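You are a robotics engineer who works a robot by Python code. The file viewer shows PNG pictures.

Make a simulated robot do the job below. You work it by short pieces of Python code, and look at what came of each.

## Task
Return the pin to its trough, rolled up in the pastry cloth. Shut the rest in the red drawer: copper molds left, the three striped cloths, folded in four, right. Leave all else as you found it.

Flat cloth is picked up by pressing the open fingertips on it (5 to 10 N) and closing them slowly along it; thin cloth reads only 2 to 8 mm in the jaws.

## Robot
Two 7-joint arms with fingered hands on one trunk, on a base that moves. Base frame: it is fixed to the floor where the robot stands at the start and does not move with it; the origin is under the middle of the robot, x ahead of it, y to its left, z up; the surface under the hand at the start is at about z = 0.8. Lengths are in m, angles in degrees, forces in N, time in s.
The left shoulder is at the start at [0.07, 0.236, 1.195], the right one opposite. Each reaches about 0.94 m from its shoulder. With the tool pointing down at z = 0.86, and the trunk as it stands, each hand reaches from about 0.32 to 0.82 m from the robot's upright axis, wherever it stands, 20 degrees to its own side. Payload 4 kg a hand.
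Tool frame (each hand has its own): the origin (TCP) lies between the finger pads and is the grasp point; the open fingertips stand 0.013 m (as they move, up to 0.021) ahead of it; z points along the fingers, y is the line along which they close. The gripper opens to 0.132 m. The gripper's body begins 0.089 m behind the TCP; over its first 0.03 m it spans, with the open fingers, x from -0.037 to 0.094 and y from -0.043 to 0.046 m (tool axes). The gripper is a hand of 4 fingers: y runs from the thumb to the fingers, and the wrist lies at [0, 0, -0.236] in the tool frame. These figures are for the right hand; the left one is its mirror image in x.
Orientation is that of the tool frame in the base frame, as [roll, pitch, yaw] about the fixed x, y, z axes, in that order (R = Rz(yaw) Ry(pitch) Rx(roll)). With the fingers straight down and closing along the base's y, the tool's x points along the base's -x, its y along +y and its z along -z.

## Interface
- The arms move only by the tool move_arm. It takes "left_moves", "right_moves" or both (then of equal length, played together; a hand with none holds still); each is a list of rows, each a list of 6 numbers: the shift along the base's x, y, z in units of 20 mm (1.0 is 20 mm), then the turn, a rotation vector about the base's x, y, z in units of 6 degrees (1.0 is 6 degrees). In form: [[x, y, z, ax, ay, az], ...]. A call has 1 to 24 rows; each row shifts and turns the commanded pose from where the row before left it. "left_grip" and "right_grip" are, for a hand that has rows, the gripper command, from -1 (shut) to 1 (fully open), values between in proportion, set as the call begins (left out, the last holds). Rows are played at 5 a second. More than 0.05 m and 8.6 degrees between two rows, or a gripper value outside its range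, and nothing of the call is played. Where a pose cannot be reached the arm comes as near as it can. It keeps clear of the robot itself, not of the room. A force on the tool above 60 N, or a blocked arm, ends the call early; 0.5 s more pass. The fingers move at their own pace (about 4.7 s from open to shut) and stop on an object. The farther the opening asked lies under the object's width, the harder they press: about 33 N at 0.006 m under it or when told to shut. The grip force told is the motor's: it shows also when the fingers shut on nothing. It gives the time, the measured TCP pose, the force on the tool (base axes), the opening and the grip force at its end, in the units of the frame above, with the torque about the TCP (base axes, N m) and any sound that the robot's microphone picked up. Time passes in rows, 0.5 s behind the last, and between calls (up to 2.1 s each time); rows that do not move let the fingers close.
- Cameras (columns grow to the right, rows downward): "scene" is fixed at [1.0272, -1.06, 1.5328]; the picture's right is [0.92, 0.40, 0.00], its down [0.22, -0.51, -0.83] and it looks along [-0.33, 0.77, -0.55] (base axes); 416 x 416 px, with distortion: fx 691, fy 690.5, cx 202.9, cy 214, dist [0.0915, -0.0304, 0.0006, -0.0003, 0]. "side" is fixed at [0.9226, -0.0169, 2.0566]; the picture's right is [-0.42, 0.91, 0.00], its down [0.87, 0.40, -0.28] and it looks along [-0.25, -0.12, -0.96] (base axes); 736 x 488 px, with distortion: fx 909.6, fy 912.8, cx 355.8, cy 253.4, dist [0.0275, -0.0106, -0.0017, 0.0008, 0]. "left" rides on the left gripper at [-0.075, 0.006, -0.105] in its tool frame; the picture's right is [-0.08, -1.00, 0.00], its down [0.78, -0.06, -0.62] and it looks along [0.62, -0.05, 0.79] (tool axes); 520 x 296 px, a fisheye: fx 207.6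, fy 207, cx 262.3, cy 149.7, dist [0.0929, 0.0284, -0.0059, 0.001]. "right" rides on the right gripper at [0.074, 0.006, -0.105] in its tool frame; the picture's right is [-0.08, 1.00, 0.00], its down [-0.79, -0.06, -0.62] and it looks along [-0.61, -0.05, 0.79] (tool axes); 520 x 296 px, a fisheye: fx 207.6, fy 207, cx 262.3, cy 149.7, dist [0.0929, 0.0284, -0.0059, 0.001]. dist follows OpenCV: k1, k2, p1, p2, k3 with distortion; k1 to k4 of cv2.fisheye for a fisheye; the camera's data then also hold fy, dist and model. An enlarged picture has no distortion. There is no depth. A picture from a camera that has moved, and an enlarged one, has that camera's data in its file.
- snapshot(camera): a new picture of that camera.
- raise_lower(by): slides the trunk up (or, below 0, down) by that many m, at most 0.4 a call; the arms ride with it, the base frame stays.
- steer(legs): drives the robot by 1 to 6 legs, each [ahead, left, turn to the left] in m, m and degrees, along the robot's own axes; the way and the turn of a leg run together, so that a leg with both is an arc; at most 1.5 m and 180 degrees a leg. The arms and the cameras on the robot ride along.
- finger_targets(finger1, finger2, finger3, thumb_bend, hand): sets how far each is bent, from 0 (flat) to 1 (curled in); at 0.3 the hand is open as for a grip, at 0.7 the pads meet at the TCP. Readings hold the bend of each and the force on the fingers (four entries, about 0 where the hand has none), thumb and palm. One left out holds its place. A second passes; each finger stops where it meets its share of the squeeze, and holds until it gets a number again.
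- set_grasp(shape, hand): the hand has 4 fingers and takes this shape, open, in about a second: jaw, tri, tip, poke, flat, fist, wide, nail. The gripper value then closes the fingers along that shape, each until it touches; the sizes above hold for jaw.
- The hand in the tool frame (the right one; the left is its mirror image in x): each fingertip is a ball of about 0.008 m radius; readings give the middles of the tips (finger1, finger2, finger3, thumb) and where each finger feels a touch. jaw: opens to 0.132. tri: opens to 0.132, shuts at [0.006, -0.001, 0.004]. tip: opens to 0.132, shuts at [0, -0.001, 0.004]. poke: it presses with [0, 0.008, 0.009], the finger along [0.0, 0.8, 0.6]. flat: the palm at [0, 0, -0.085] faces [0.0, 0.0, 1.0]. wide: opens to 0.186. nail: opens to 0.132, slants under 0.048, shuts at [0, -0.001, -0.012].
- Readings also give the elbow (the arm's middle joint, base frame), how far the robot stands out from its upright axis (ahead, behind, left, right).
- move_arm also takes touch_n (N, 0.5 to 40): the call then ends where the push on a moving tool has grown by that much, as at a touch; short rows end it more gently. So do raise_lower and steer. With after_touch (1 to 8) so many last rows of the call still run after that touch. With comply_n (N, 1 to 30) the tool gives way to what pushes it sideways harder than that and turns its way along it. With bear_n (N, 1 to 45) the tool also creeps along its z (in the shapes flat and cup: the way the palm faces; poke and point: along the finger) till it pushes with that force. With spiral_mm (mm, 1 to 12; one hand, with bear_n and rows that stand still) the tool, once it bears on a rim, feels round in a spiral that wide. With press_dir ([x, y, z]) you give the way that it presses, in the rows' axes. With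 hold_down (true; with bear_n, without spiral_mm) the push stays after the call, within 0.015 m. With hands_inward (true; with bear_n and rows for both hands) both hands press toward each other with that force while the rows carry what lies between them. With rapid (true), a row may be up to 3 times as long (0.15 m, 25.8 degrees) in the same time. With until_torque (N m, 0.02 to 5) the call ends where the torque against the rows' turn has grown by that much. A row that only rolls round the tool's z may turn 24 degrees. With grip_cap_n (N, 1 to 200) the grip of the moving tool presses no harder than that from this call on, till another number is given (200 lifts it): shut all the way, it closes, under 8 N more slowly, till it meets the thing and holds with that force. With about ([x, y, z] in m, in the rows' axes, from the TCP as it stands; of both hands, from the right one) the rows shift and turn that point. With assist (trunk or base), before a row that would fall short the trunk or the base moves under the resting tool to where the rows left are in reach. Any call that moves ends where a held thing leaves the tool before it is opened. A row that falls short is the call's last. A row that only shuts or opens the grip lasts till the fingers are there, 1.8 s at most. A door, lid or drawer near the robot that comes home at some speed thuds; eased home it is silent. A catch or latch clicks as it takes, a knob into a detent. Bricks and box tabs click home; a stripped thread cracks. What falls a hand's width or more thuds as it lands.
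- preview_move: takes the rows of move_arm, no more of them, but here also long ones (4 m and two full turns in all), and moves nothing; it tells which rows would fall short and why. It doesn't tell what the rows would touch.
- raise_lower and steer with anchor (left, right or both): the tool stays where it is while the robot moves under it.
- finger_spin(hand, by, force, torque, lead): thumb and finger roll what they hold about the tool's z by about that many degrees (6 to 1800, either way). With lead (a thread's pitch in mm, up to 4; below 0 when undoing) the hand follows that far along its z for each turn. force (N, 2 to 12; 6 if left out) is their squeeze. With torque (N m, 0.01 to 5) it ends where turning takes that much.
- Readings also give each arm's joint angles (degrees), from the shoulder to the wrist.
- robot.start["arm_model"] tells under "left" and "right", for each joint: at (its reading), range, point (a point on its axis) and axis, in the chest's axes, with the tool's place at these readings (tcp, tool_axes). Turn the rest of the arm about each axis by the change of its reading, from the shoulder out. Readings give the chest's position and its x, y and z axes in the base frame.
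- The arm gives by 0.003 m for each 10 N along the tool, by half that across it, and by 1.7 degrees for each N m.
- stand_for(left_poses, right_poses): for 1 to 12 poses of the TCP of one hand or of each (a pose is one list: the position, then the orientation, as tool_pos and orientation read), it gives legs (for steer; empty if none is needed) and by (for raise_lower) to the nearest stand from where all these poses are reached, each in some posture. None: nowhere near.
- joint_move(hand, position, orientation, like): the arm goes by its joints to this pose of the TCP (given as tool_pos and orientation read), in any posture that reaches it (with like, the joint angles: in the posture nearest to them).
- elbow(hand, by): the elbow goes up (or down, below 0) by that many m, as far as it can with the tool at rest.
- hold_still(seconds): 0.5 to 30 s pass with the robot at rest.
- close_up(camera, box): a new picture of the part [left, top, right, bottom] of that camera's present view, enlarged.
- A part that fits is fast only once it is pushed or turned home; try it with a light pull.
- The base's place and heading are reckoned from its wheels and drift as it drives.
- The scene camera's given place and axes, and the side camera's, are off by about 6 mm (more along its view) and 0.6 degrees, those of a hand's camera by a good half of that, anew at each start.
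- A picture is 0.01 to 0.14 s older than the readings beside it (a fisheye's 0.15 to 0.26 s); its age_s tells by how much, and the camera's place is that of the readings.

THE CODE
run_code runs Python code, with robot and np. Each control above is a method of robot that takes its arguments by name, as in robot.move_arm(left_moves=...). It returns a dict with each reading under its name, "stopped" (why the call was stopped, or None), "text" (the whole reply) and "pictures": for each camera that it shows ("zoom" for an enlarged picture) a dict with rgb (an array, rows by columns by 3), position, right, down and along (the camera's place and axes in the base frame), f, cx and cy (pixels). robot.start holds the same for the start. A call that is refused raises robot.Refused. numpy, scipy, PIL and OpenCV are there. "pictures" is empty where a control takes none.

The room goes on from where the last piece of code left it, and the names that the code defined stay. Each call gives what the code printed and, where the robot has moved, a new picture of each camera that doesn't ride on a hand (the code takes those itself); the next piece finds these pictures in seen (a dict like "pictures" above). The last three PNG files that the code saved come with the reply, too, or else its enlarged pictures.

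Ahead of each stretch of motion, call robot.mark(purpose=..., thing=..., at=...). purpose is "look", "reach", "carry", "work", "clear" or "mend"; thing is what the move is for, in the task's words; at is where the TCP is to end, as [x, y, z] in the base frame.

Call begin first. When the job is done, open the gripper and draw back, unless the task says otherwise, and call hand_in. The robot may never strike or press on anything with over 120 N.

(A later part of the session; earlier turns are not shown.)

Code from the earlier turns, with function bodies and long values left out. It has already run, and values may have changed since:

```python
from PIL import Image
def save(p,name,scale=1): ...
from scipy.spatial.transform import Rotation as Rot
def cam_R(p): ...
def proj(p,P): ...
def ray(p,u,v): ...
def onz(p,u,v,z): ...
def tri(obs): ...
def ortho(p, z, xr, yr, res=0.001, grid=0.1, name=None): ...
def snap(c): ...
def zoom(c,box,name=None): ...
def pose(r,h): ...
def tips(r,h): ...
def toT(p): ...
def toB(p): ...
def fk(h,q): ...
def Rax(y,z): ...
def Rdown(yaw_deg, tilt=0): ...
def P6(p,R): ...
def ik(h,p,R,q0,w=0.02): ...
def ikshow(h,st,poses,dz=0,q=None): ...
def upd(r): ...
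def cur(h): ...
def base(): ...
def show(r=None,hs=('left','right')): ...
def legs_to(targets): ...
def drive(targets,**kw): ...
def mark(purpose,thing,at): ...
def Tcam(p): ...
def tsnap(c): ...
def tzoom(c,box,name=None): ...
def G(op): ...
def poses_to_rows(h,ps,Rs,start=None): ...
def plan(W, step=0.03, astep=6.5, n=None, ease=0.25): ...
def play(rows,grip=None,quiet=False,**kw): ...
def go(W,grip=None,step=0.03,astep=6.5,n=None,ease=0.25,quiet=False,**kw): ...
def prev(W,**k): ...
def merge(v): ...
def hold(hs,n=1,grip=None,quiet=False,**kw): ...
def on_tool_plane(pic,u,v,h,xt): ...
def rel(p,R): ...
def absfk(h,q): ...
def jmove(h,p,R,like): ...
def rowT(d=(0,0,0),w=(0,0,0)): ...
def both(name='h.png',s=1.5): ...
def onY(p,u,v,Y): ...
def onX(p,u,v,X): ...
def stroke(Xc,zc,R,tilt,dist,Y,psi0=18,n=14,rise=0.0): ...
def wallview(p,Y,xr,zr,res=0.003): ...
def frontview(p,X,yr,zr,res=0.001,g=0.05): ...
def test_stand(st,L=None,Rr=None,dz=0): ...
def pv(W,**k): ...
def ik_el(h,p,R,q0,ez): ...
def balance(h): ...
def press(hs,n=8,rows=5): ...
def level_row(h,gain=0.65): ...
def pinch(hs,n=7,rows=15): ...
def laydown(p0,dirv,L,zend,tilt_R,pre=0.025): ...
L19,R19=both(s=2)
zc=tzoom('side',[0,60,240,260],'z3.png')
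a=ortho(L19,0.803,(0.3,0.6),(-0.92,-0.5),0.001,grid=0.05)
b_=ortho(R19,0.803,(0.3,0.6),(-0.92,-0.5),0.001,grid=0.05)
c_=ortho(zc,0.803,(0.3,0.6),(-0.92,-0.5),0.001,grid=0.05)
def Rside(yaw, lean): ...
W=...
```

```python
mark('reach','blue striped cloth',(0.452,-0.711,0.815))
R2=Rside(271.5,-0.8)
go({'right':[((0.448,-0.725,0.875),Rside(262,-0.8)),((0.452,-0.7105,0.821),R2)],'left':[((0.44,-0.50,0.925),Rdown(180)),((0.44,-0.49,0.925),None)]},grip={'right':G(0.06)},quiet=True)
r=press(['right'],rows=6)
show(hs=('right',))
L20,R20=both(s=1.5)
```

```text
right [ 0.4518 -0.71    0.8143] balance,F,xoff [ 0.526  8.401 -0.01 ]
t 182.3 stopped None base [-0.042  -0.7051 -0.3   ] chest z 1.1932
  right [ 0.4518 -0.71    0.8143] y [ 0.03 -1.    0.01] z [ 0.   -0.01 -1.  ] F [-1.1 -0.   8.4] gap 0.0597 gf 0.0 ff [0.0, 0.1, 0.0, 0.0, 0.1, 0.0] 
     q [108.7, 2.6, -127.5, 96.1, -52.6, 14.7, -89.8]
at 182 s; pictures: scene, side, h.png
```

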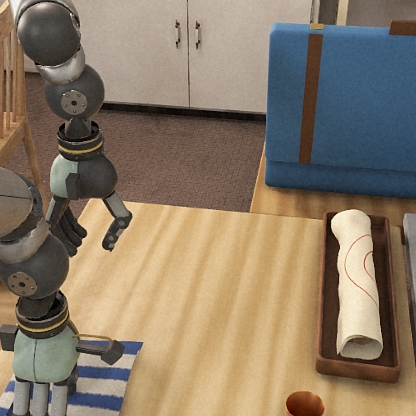

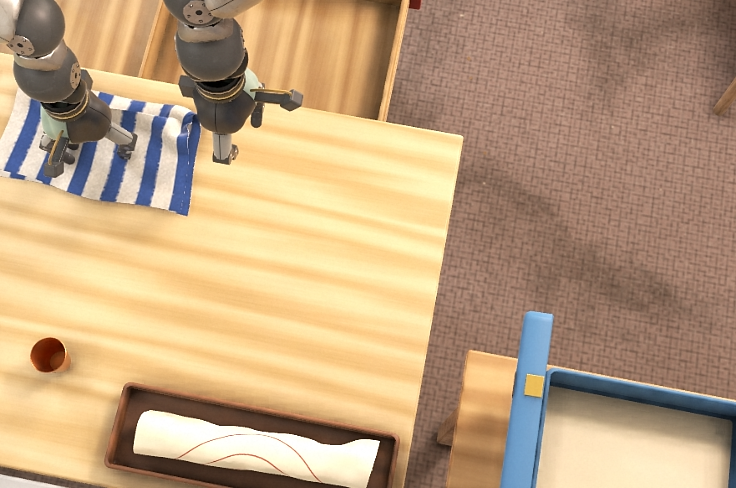

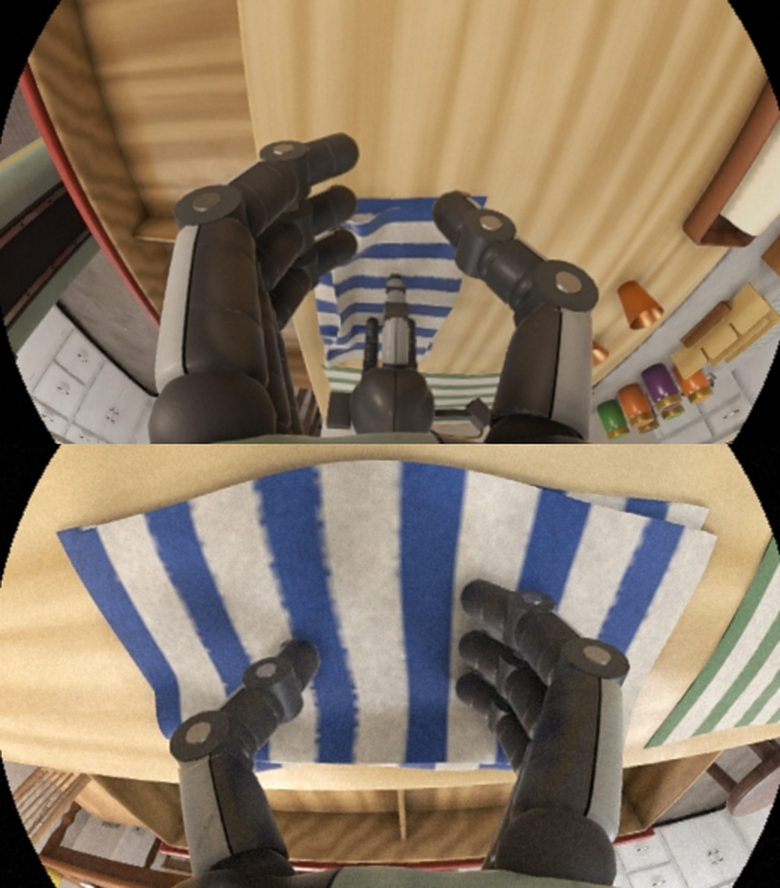

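```python
mark('work','blue striped cloth',(0.452,-0.71,0.96))
r=pinch(['right'])
L20,R20=both(s=2)
zc=tzoom('side',[0,60,240,260],'z3.png')
```

```text
t 185.8 stopped None base [-0.042  -0.7051 -0.3   ] chest z 1.1931
  right [ 0.4523 -0.7106  0.8149] y [ 0.03 -1.    0.01] z [ 0.   -0.01 -1.  ] F [ 0.  -0.7  7.5] gap 0.0008 gf 32.7 ff [0.0, 0.0, 0.0, 0.0, 0.1, 0.0] 
     q [108.8, 2.7, -127.5, 96.2, -52.6, 14.7, -89.8]
right [0.74, 0.71, 0.72, 0.67] [[0.0238, -0.0022, 0.005], [0.0005, 0.0063, 0.0059], [-0.0226, 0.0021, 0.0044], [0.0004, -0.0134, 0.0034]]
at 186 s; pictures: scene, side, h.png, z3.png
```

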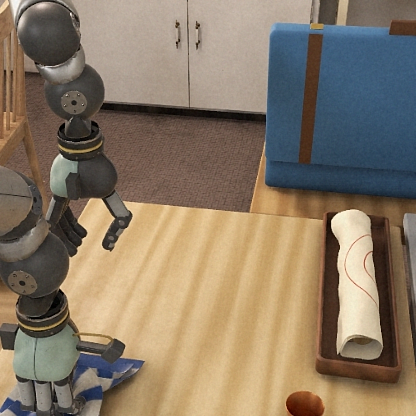

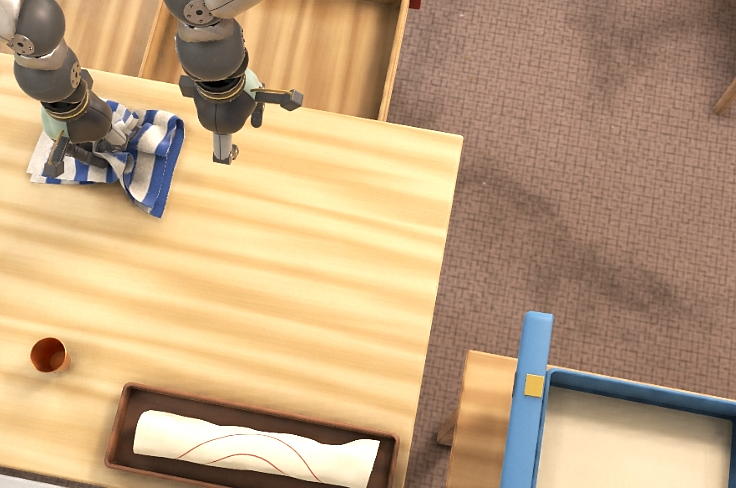

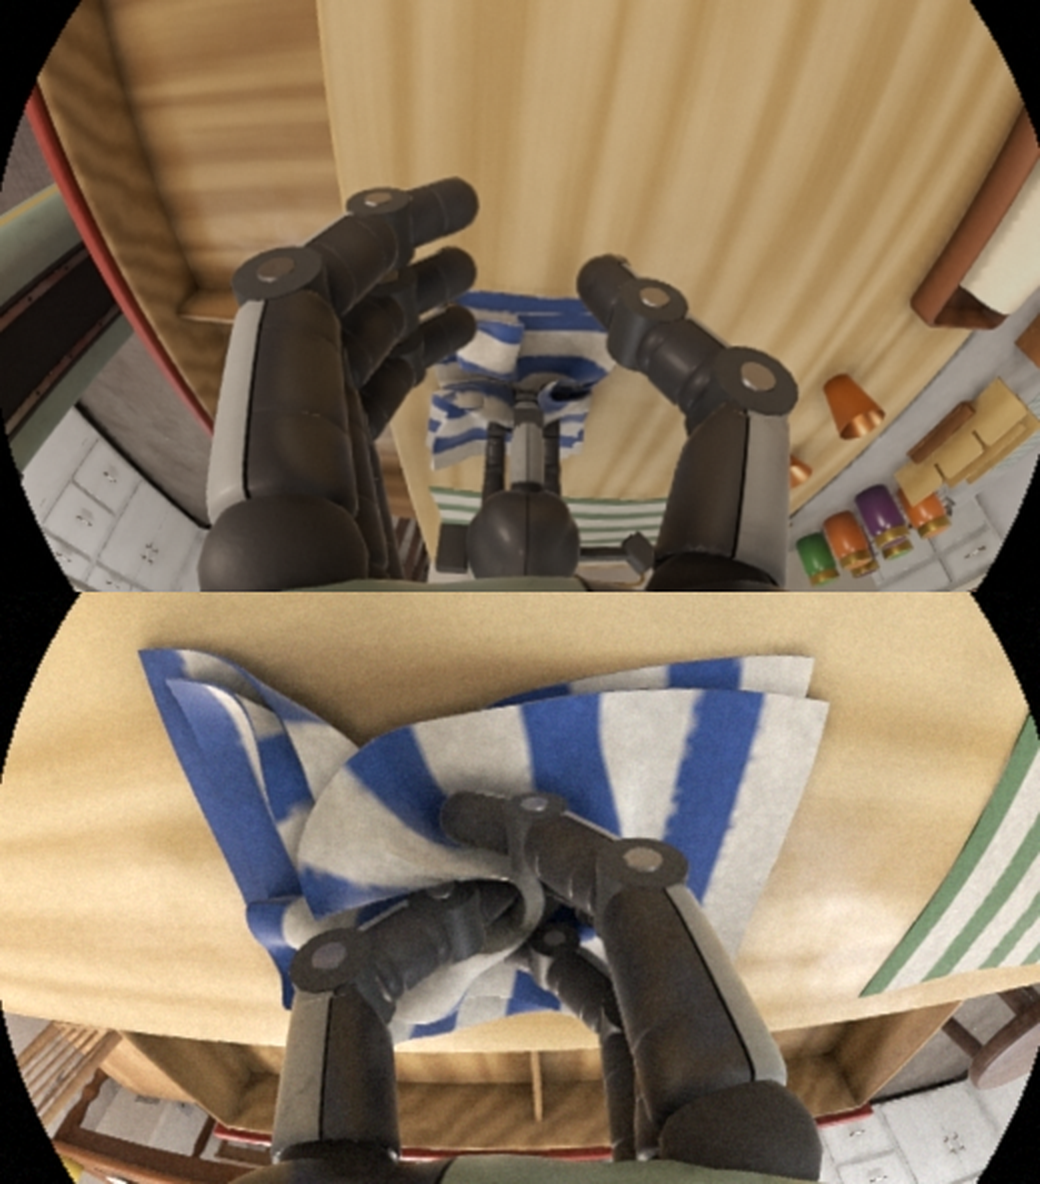

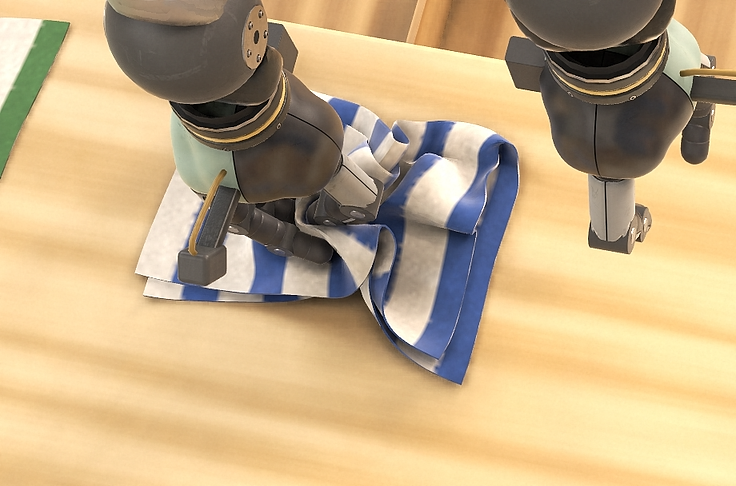

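```python
r=go({'right':[((0.452,-0.71,0.85),None),((0.452,-0.71,0.96),None)]},step=0.013)
print(r['right_bend'])
L20,R20=both(s=2)
zc=tzoom('side',[0,40,200,220],'z3.png')
za=tzoom('left',[200,140,330,270],'z1.png')
```

```text
t 189.5 stopped None base [-0.042  -0.7051 -0.3   ] chest z 1.1929
  right [ 0.4515 -0.7104  0.9579] y [ 0.03 -1.    0.02] z [ 0.   -0.02 -1.  ] F [ 0.3  0.2 -0.6] gap 0.0 gf 32.7 ff [0.0, 0.0, 0.0, 0.0, 0.1, 0.1] 
     q [123.4, 6.9, -118.9, 100.1, -61.2, 28.1, -90.0]
[0.8, 0.66, 0.79, 0.73]
at 191 s; pictures: scene, side, h.png, z3.png, z1.png
```

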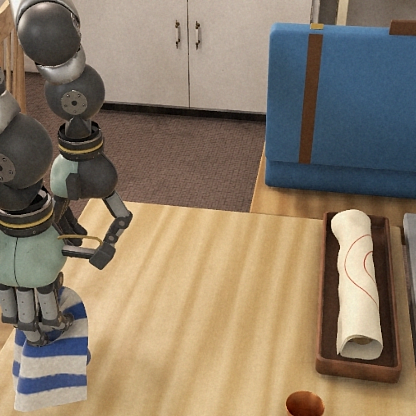

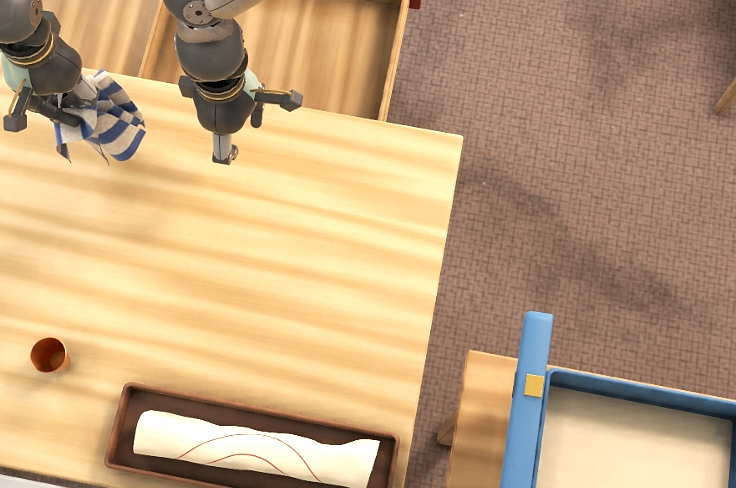

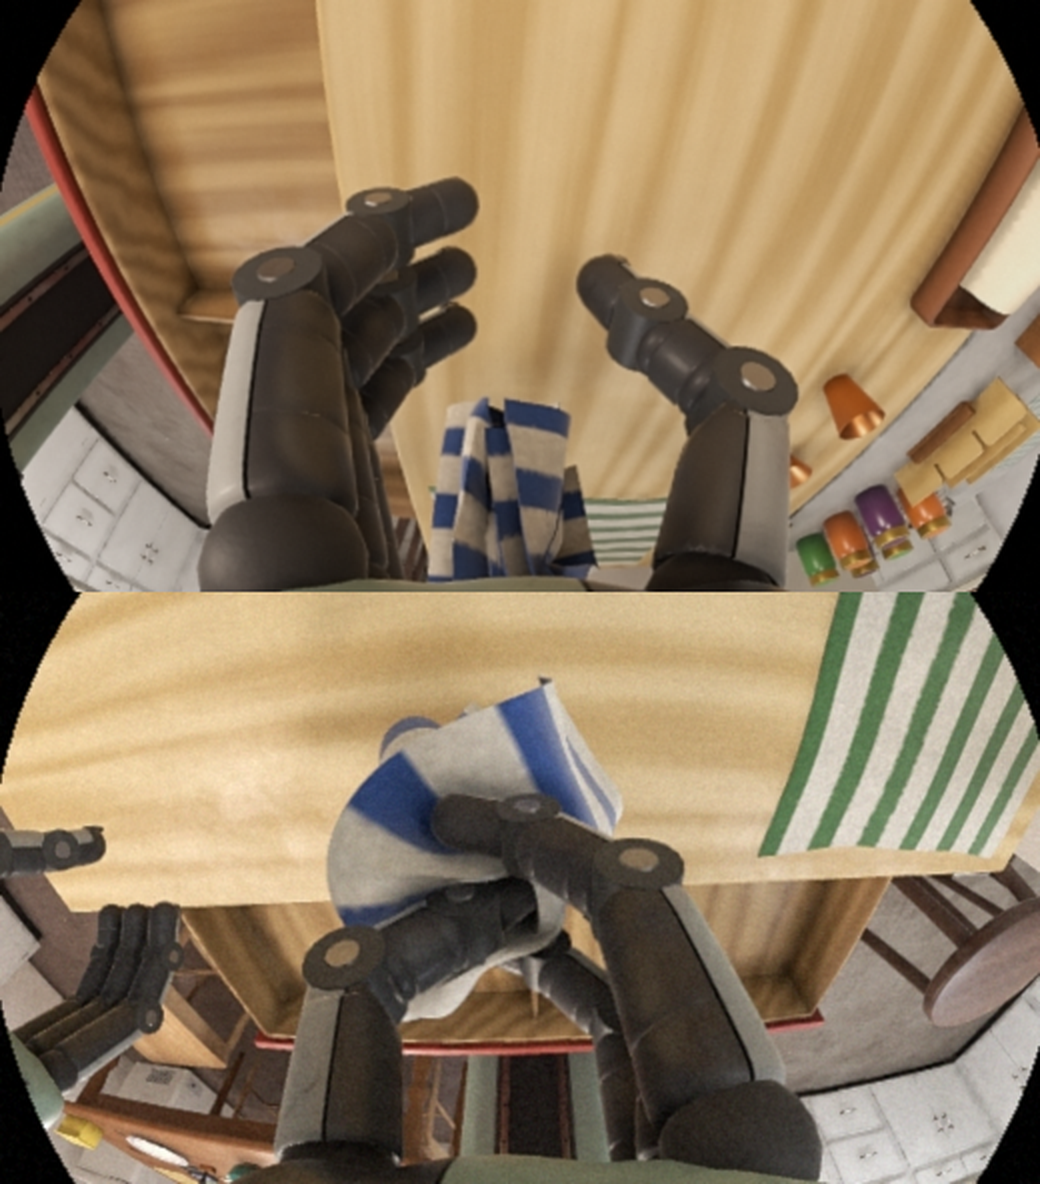

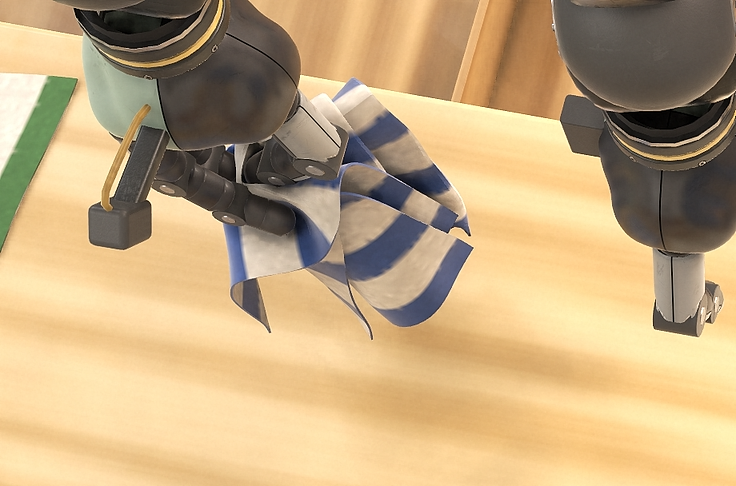

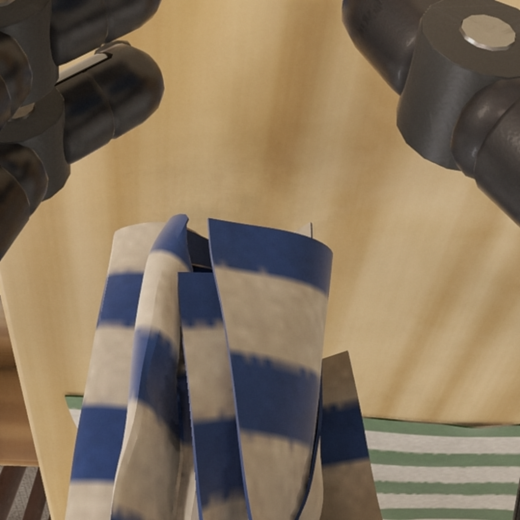

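```python
za=tzoom('scene',[0,270,140,416],'z1.png')
zb=tzoom('left',[190,170,320,296],'z2.png')
zd=tzoom('right',[140,20,340,220],'z3.png')
```

```text
at 191 s; pictures: z1.png, z2.png, z3.png
```

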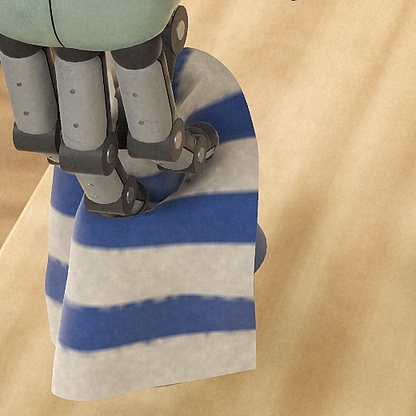

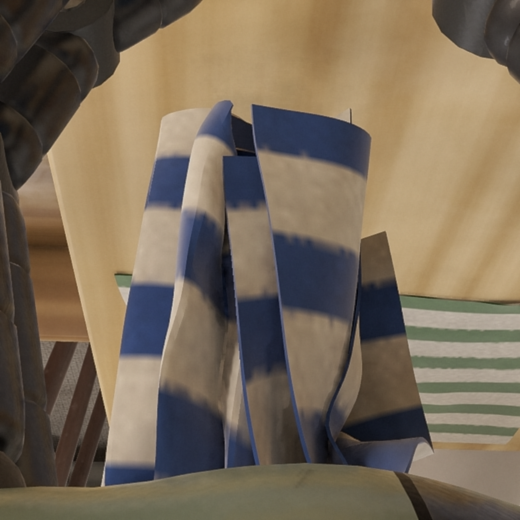

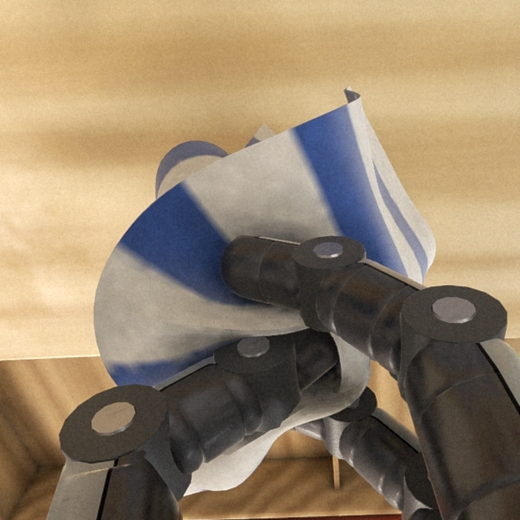

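```python
mark('mend','blue striped cloth',cur('right')[0])
r=upd(robot.finger_targets(finger1=0.58,finger3=0.58,hand='right'))
show(hs=('right',)); print(r['right_bend'],r['right_fingertips'])
L21,R21=both(s=2)
zc=tzoom('side',[0,40,200,220],'z3.png')
za=tzoom('scene',[0,270,140,416],'z1.png')
```

```text
t 191.9 stopped None base [-0.042  -0.7051 -0.3   ] chest z 1.1929
  right [ 0.4515 -0.7104  0.9575] y [ 0.03 -1.    0.02] z [ 0.   -0.02 -1.  ] F [ 0.4  0.2 -0.7] gap 0.016 gf 0.1 ff [0.2, 0.0, 0.0, 0.0, 0.0, 0.1] 
     q [123.4, 6.8, -118.9, 100.1, -61.2, 28.1, -90.0]
[0.62, 0.65, 0.59, 0.76] [[0.0235, 0.0211, 0.0059], [-0.0001, 0.0128, 0.0093], [-0.0228, 0.0264, 0.0046], [0.0, 0.0017, -0.0039]]
at 195 s; pictures: scene, side, h.png, z3.png, z1.png
```

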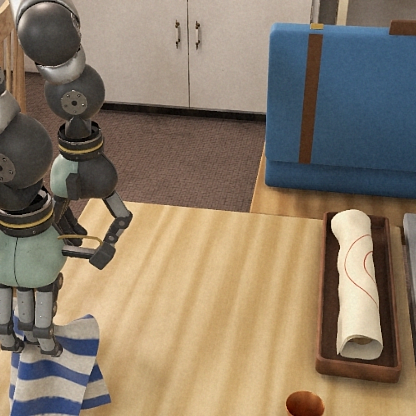

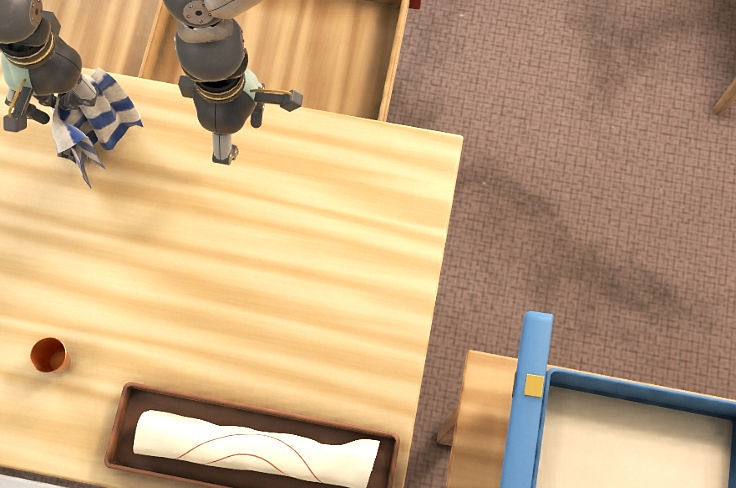

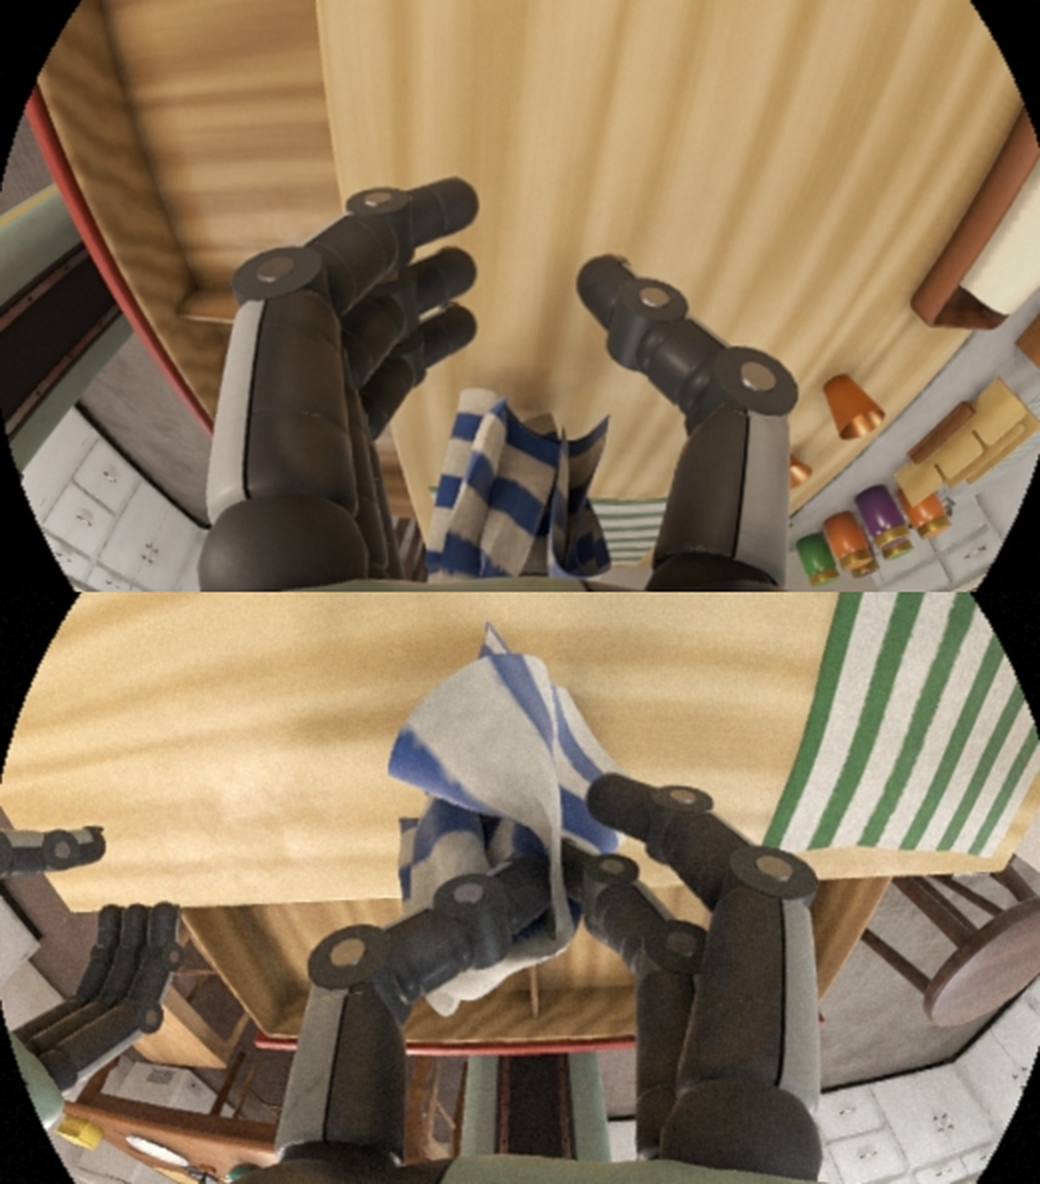

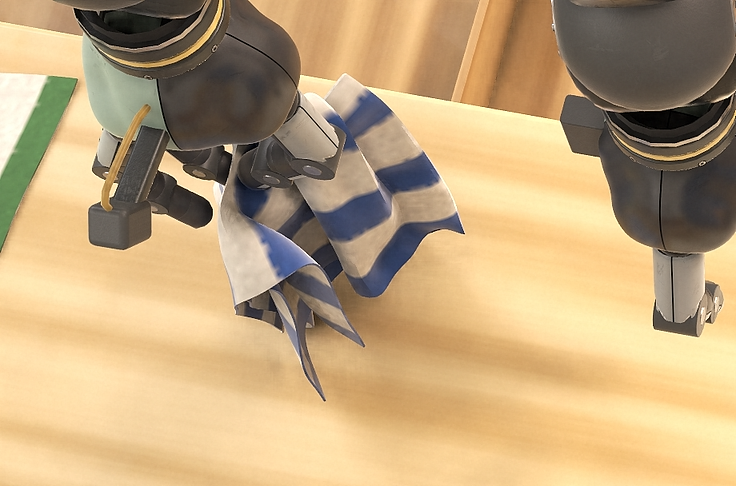

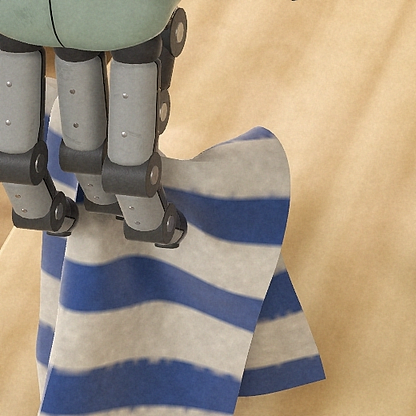

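```python
mark('mend','blue striped cloth',(0.585,-0.65,0.83))
r=go({'right':[((0.44,-0.67,0.965),None),((0.455,-0.65,0.945),None),((0.59,-0.65,0.832),None)],
      'left':[((0.44,-0.44,0.925),None),((0.44,-0.42,0.925),None),((0.44,-0.42,0.925),None)]},step=0.013)
L21,R21=both(s=2)
zc=tzoom('side',[0,90,240,290],'z3.png')
```

```text
t 200.7 stopped None base [-0.042  -0.7051 -0.3   ] chest z 1.1954
  right [ 0.5899 -0.6508  0.832 ] y [ 0.03 -1.    0.01] z [ 0.01 -0.01 -1.  ] F [ 0.4  0.5 -0.3] gap 0.0217 gf 0.1 ff [0.0, 0.0, 0.0, 0.0, 0.0, 0.0] 
     q [97.3, -16.5, -129.0, 42.7, -65.2, 33.5, -117.4]
  left [ 0.4398 -0.4199  0.9248] y [-1. -0. -0.] z [ 0.  0. -1.] F [0.1 0.2 0.2] gap 0.0323 gf 0.0 ff [0.0, 0.1, 0.0, 0.0, 0.0, 0.1] 
     q [123.5, 49.1, -126.7, 115.1, -71.7, 14.5, -28.1]
at 201 s; pictures: scene, side, h.png, z3.png
```

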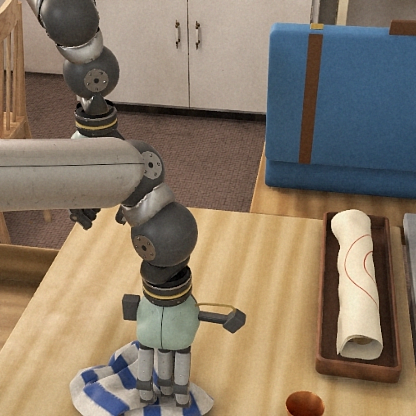

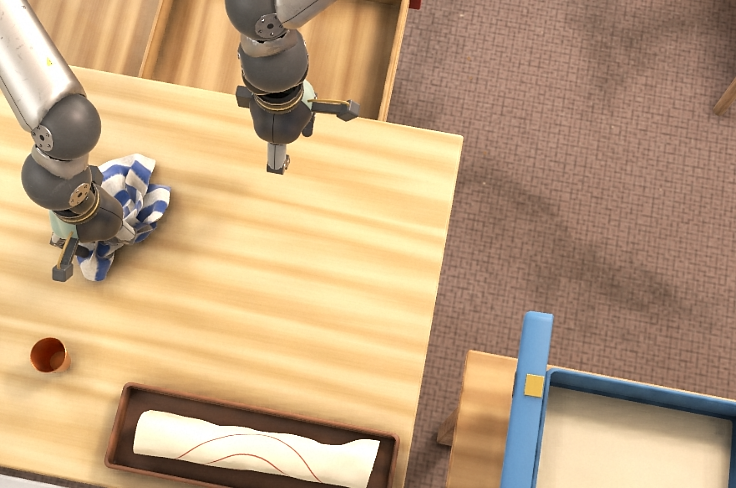

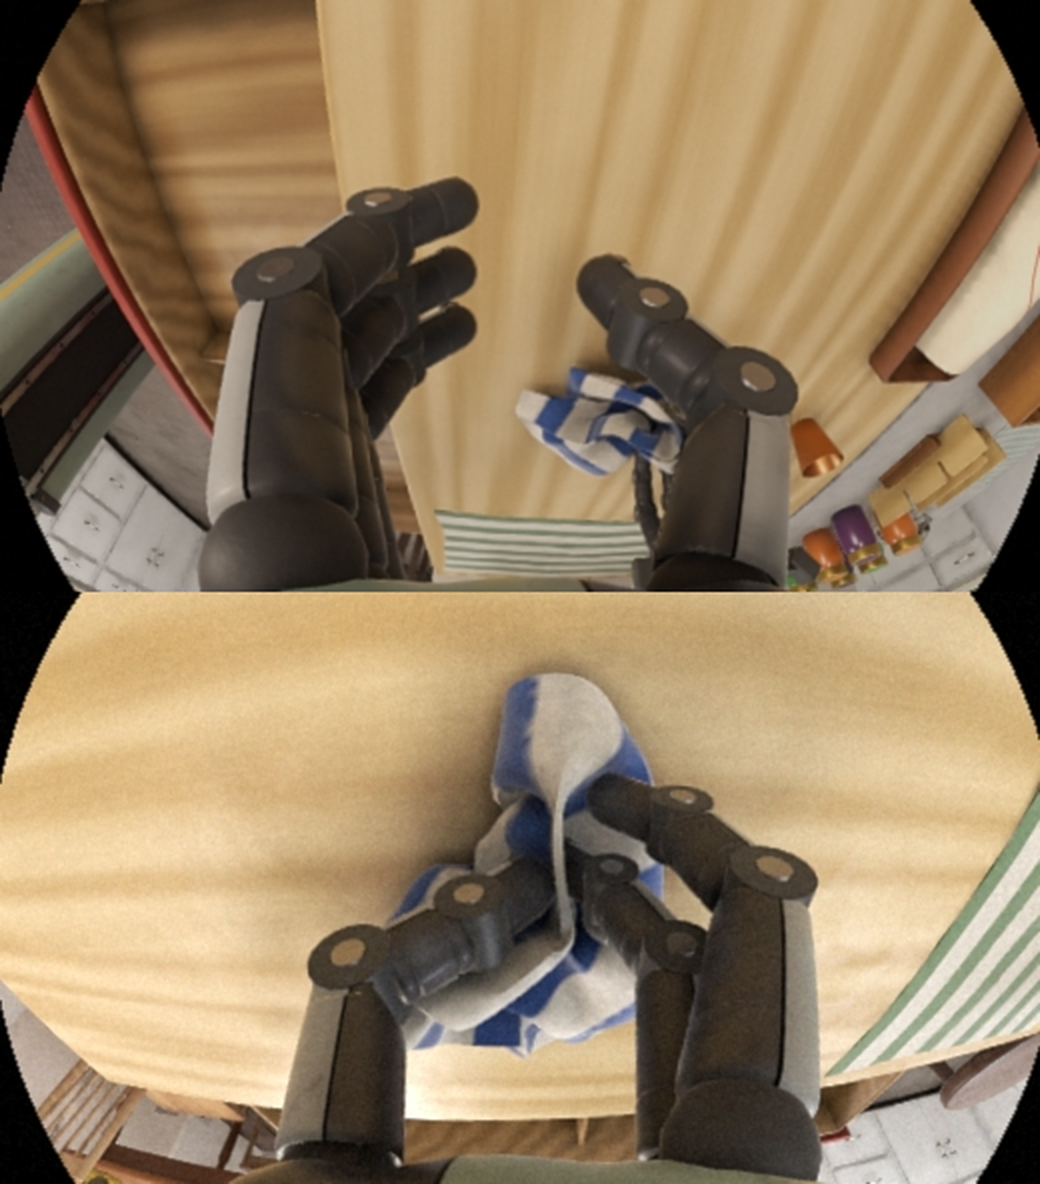

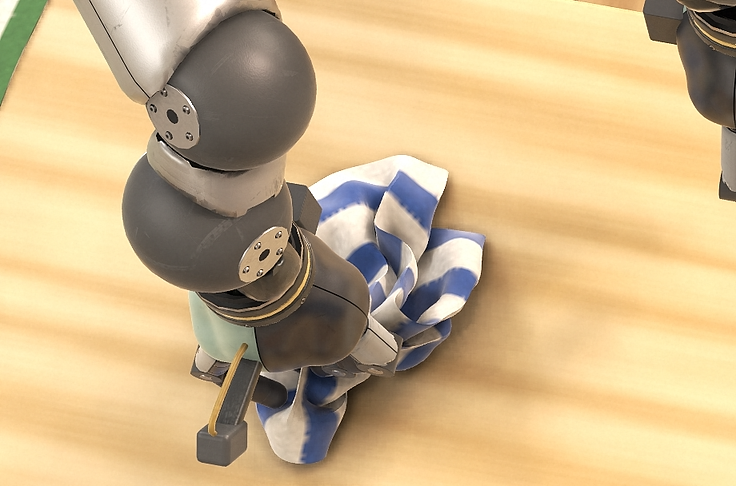

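```python
mark('mend','blue striped cloth',(0.47,-0.80,0.92))
hold(['right'],1,grip={'right':G(0.035)},quiet=True)
r=go({'right':[((0.588,-0.652,0.885),None),((0.47,-0.80,0.92),Rdown(200))]},step=0.025)
L22,R22=both(s=1.5)
zc=tzoom('side',[50,130,200,300],'z3.png')
za=tzoom('scene',[50,310,230,416],'z1.png')
```

```text
t 203.7 stopped stopped in row 4 (right hand): the held thing left the tool; the commanded pose is now the measured one base [-0.042  -0.7051 -0.3   ] chest z 1.1954
  right [ 0.5869 -0.6525  0.8877] y [-0.02 -1.    0.01] z [ 0.01 -0.01 -1.  ] F [0.5 0.6 0. ] gap 0.0331 gf 0.1 ff [0.0, 0.0, 0.0, 0.0, 0.0, 0.1] 
     q [103.5, -14.4, -125.3, 47.3, -69.3, 34.6, -115.0]
at 204 s; pictures: scene, side, h.png, z3.png, z1.png
```

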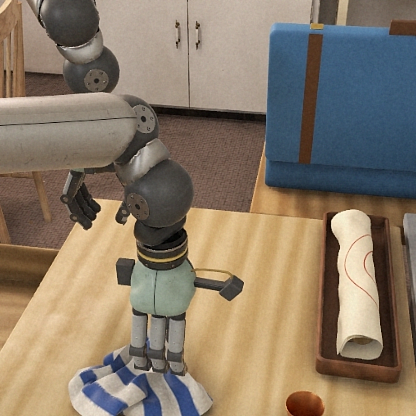

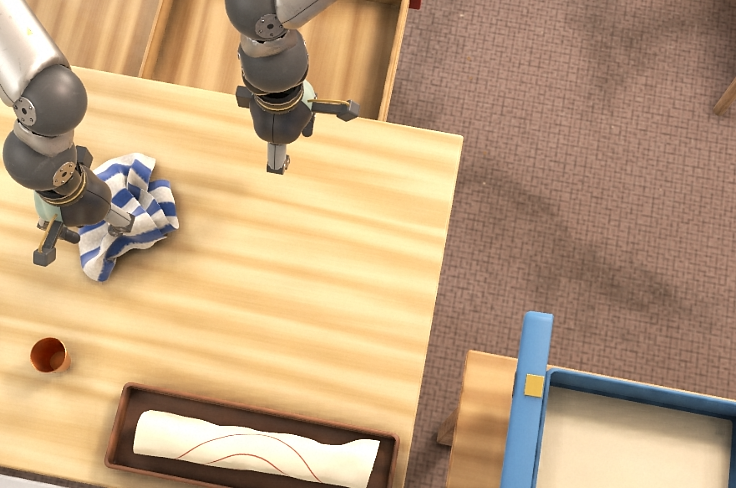

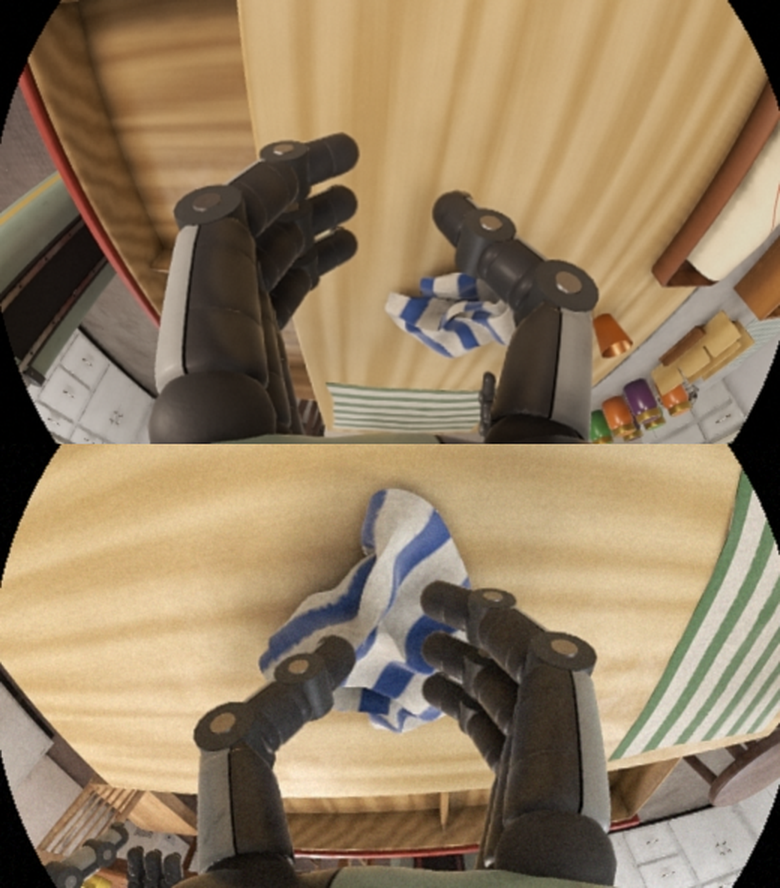

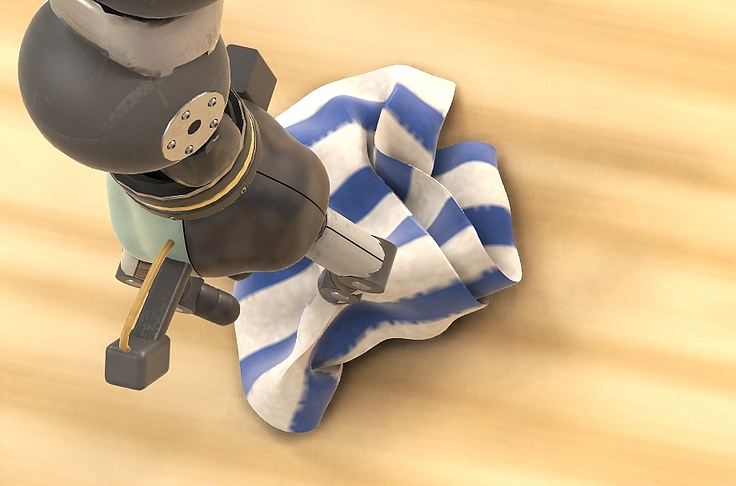

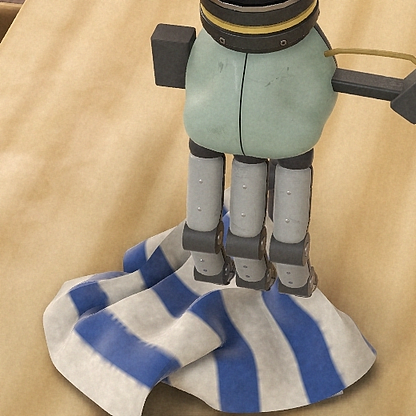

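```python
zl=tzoom('left',[240,160,350,260],'z2.png')
for z in (0.80,0.815): print(z,'R corner',onz(zc,455,82,z),'R crest',onz(zc,434,165,z),'L corner',onz(zc,497,147,z),'L crest',onz(zc,520,275,z))
r=upd(robot.set_grasp(shape='tip',hand='right'))
print(r['right_fingertips'],r['right_bend'],r['right_finger_gap'])
R22=tsnap('right'); save(R22,'right.png',1.5)
```

```text
0.8 R corner [ 0.4521 -0.6218  0.8   ] R crest [ 0.4983 -0.6206  0.8   ] L corner [ 0.4825 -0.5915  0.8   ] L crest [ 0.5469 -0.5627  0.8   ]
0.815 R corner [ 0.4574 -0.6171  0.815 ] R crest [ 0.503  -0.6159  0.815 ] L corner [ 0.4874 -0.5872  0.815 ] L crest [ 0.5511 -0.5587  0.815 ]
[[0.0239, 0.0963, -0.0064], [0.0, 0.0733, 0.0065], [-0.0234, 0.0951, -0.0069], [0.0002, -0.0721, 0.0055]] [0.08, 0.31, 0.09, 0.32] 0.1319
at 205 s; pictures: scene, side, z2.png, right.png
```

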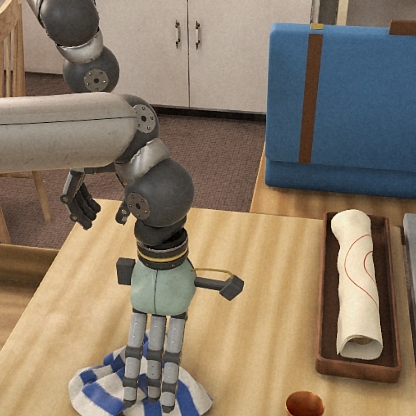

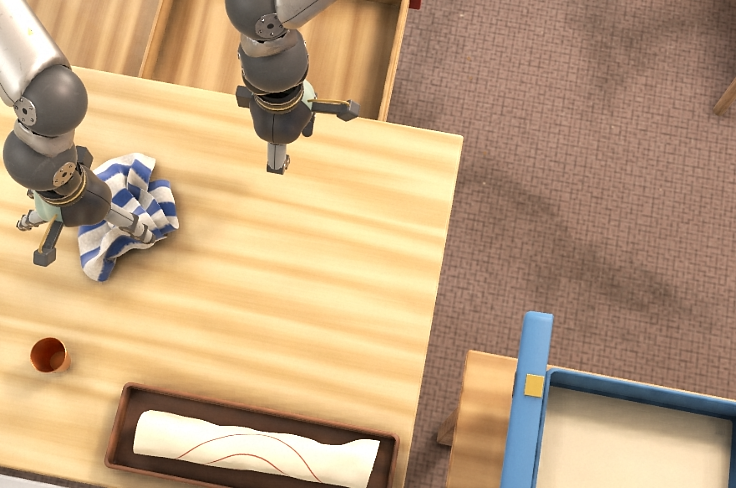

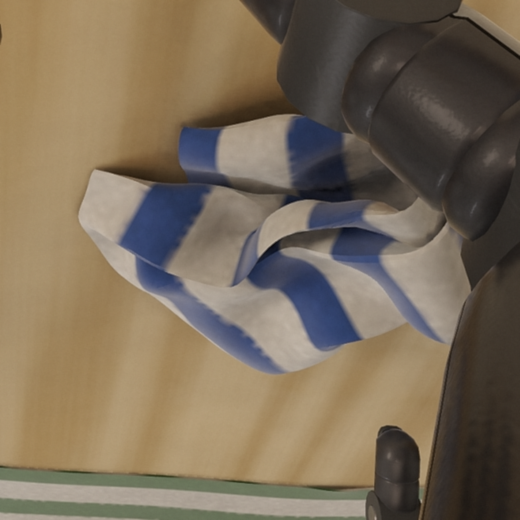

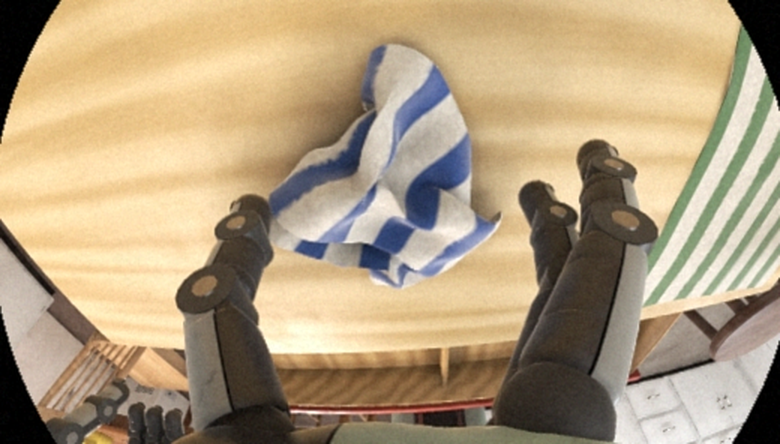

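```python
zc=tzoom('side',[90,140,200,230],'z3.png')
def T2(*obs):
    X,e=tri(obs); return np.round(X,4),round(max(e),4)
zc0=zc
print(zc['rgb'].shape)
for z in (0.80,0.81,0.82,0.83): print(z,onz(zl,95,170,z),onz(zl,80,215,z),onz(zl,183,127,z),onz(zl,235,285,z))
```

```text
(486, 736, 3)
0.8 [ 0.4541 -0.6226  0.8   ] [ 0.45   -0.6519  0.8   ] [ 0.4857 -0.595   0.8   ] [ 0.5237 -0.6979  0.8   ]
0.81 [ 0.4532 -0.6105  0.81  ] [ 0.4493 -0.6386  0.81  ] [ 0.4834 -0.5841  0.81  ] [ 0.5197 -0.6825  0.81  ]
0.82 [ 0.4523 -0.5985  0.82  ] [ 0.4486 -0.6252  0.82  ] [ 0.4811 -0.5733  0.82  ] [ 0.5158 -0.6672  0.82  ]
0.83 [ 0.4514 -0.5864  0.83  ] [ 0.4479 -0.6118  0.83  ] [ 0.4789 -0.5624  0.83  ] [ 0.5119 -0.6518  0.83  ]
at 205 s; pictures: z3.png
```

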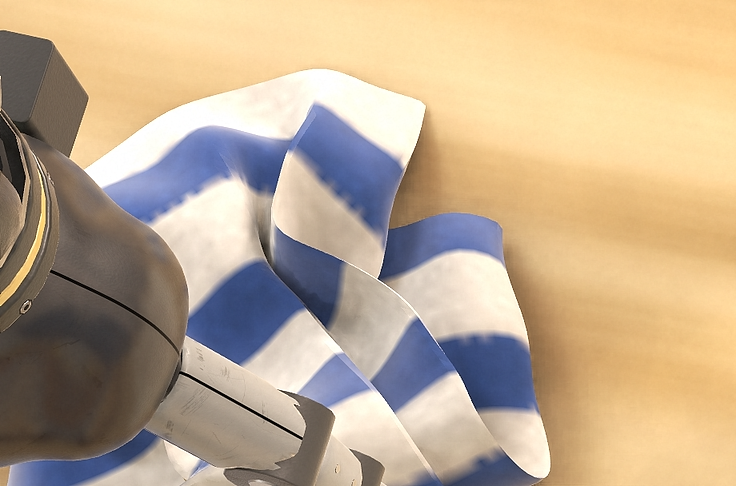

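```python
mark('mend','blue striped cloth',(0.466,-0.631,0.814))
W={'right':[((0.52,-0.645,0.895),Rdown(180)),((0.466,-0.632,0.865),Rside(90,-0.5))]}
print(pv(W,astep=8))
r=go(W,grip={'right':G(0.035)},astep=8)
print(r['right_fingertips'])
R23=tsnap('right'); save(R23,'right.png',2)
za=tzoom('right',[190,70,330,210],'z1.png')
```

```text
(26, 'every row is in reach')
t 210.7 stopped None base [-0.042  -0.7051 -0.3   ] chest z 1.1951
  right [ 0.4651 -0.6323  0.8654] y [0.01 1.   0.01] z [-0.    0.01 -1.  ] F [ 0.2  0.3 -0.3] gap 0.0361 gf 0.1 ff [0.0, 0.1, 0.0, 0.0, 0.1, 0.0] 
     q [102.2, -2.7, -109.8, 82.0, -70.9, 14.9, 85.1]
[[0.023, 0.0959, -0.0064], [-0.0003, 0.0259, 0.0045], [-0.023, 0.0978, -0.0081], [-0.0005, -0.0263, 0.003]]
at 211 s; pictures: scene, side, right.png, z1.png
```

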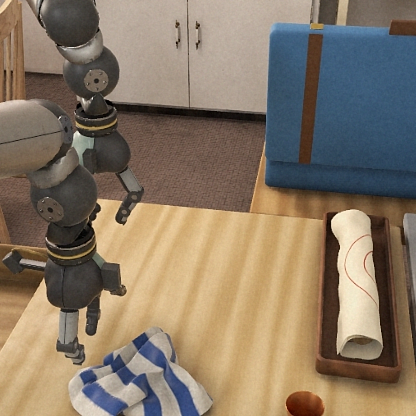

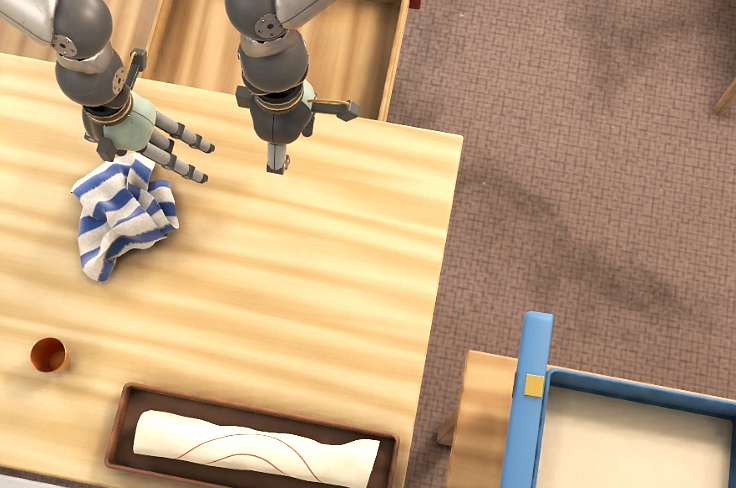

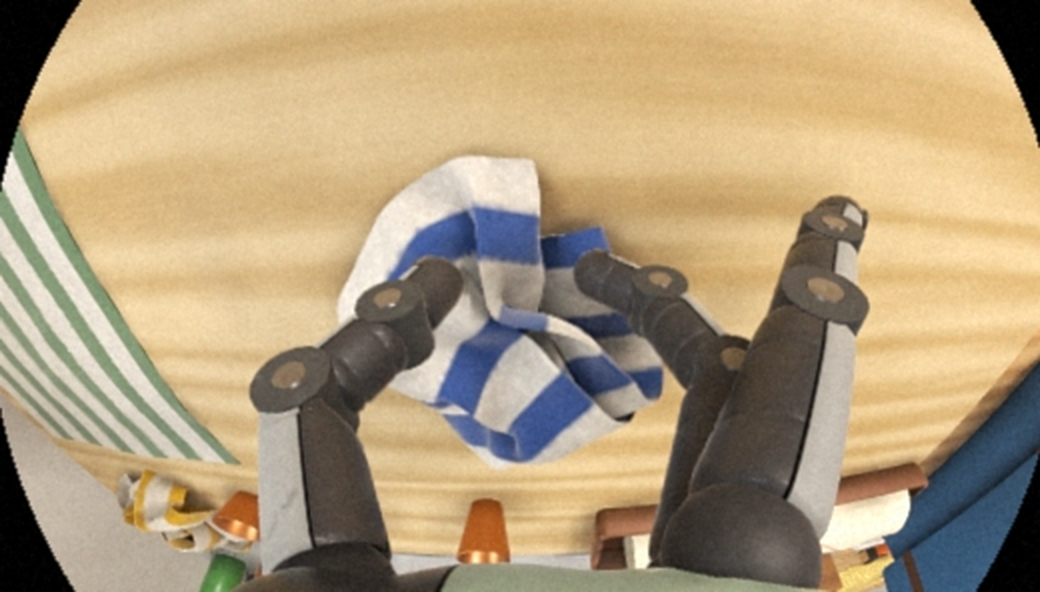

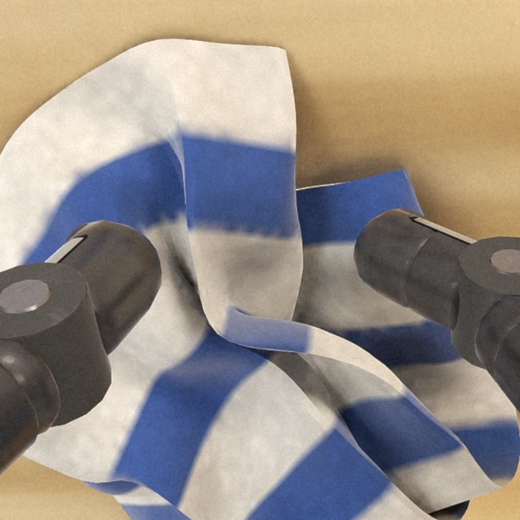

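```python
print(T2((za,286,48),(zl,95,170),(zc,425,103)),T2((za,181,133),(zl,120,243),(zc,315,102)),T2((za,405,170),(zl,183,127),(zc,502,225)))
print(onz(za,286,48,0.803))
```

```text
(array([ 0.4522, -0.6247,  0.7969]), 0.0024) (array([ 0.4639, -0.6494,  0.8136]), 0.0031) (array([ 0.4843, -0.5947,  0.7995]), 0.0032)
[ 0.4486 -0.6263  0.803 ]
at 211 s; pictures: none, as the robot has not moved
```

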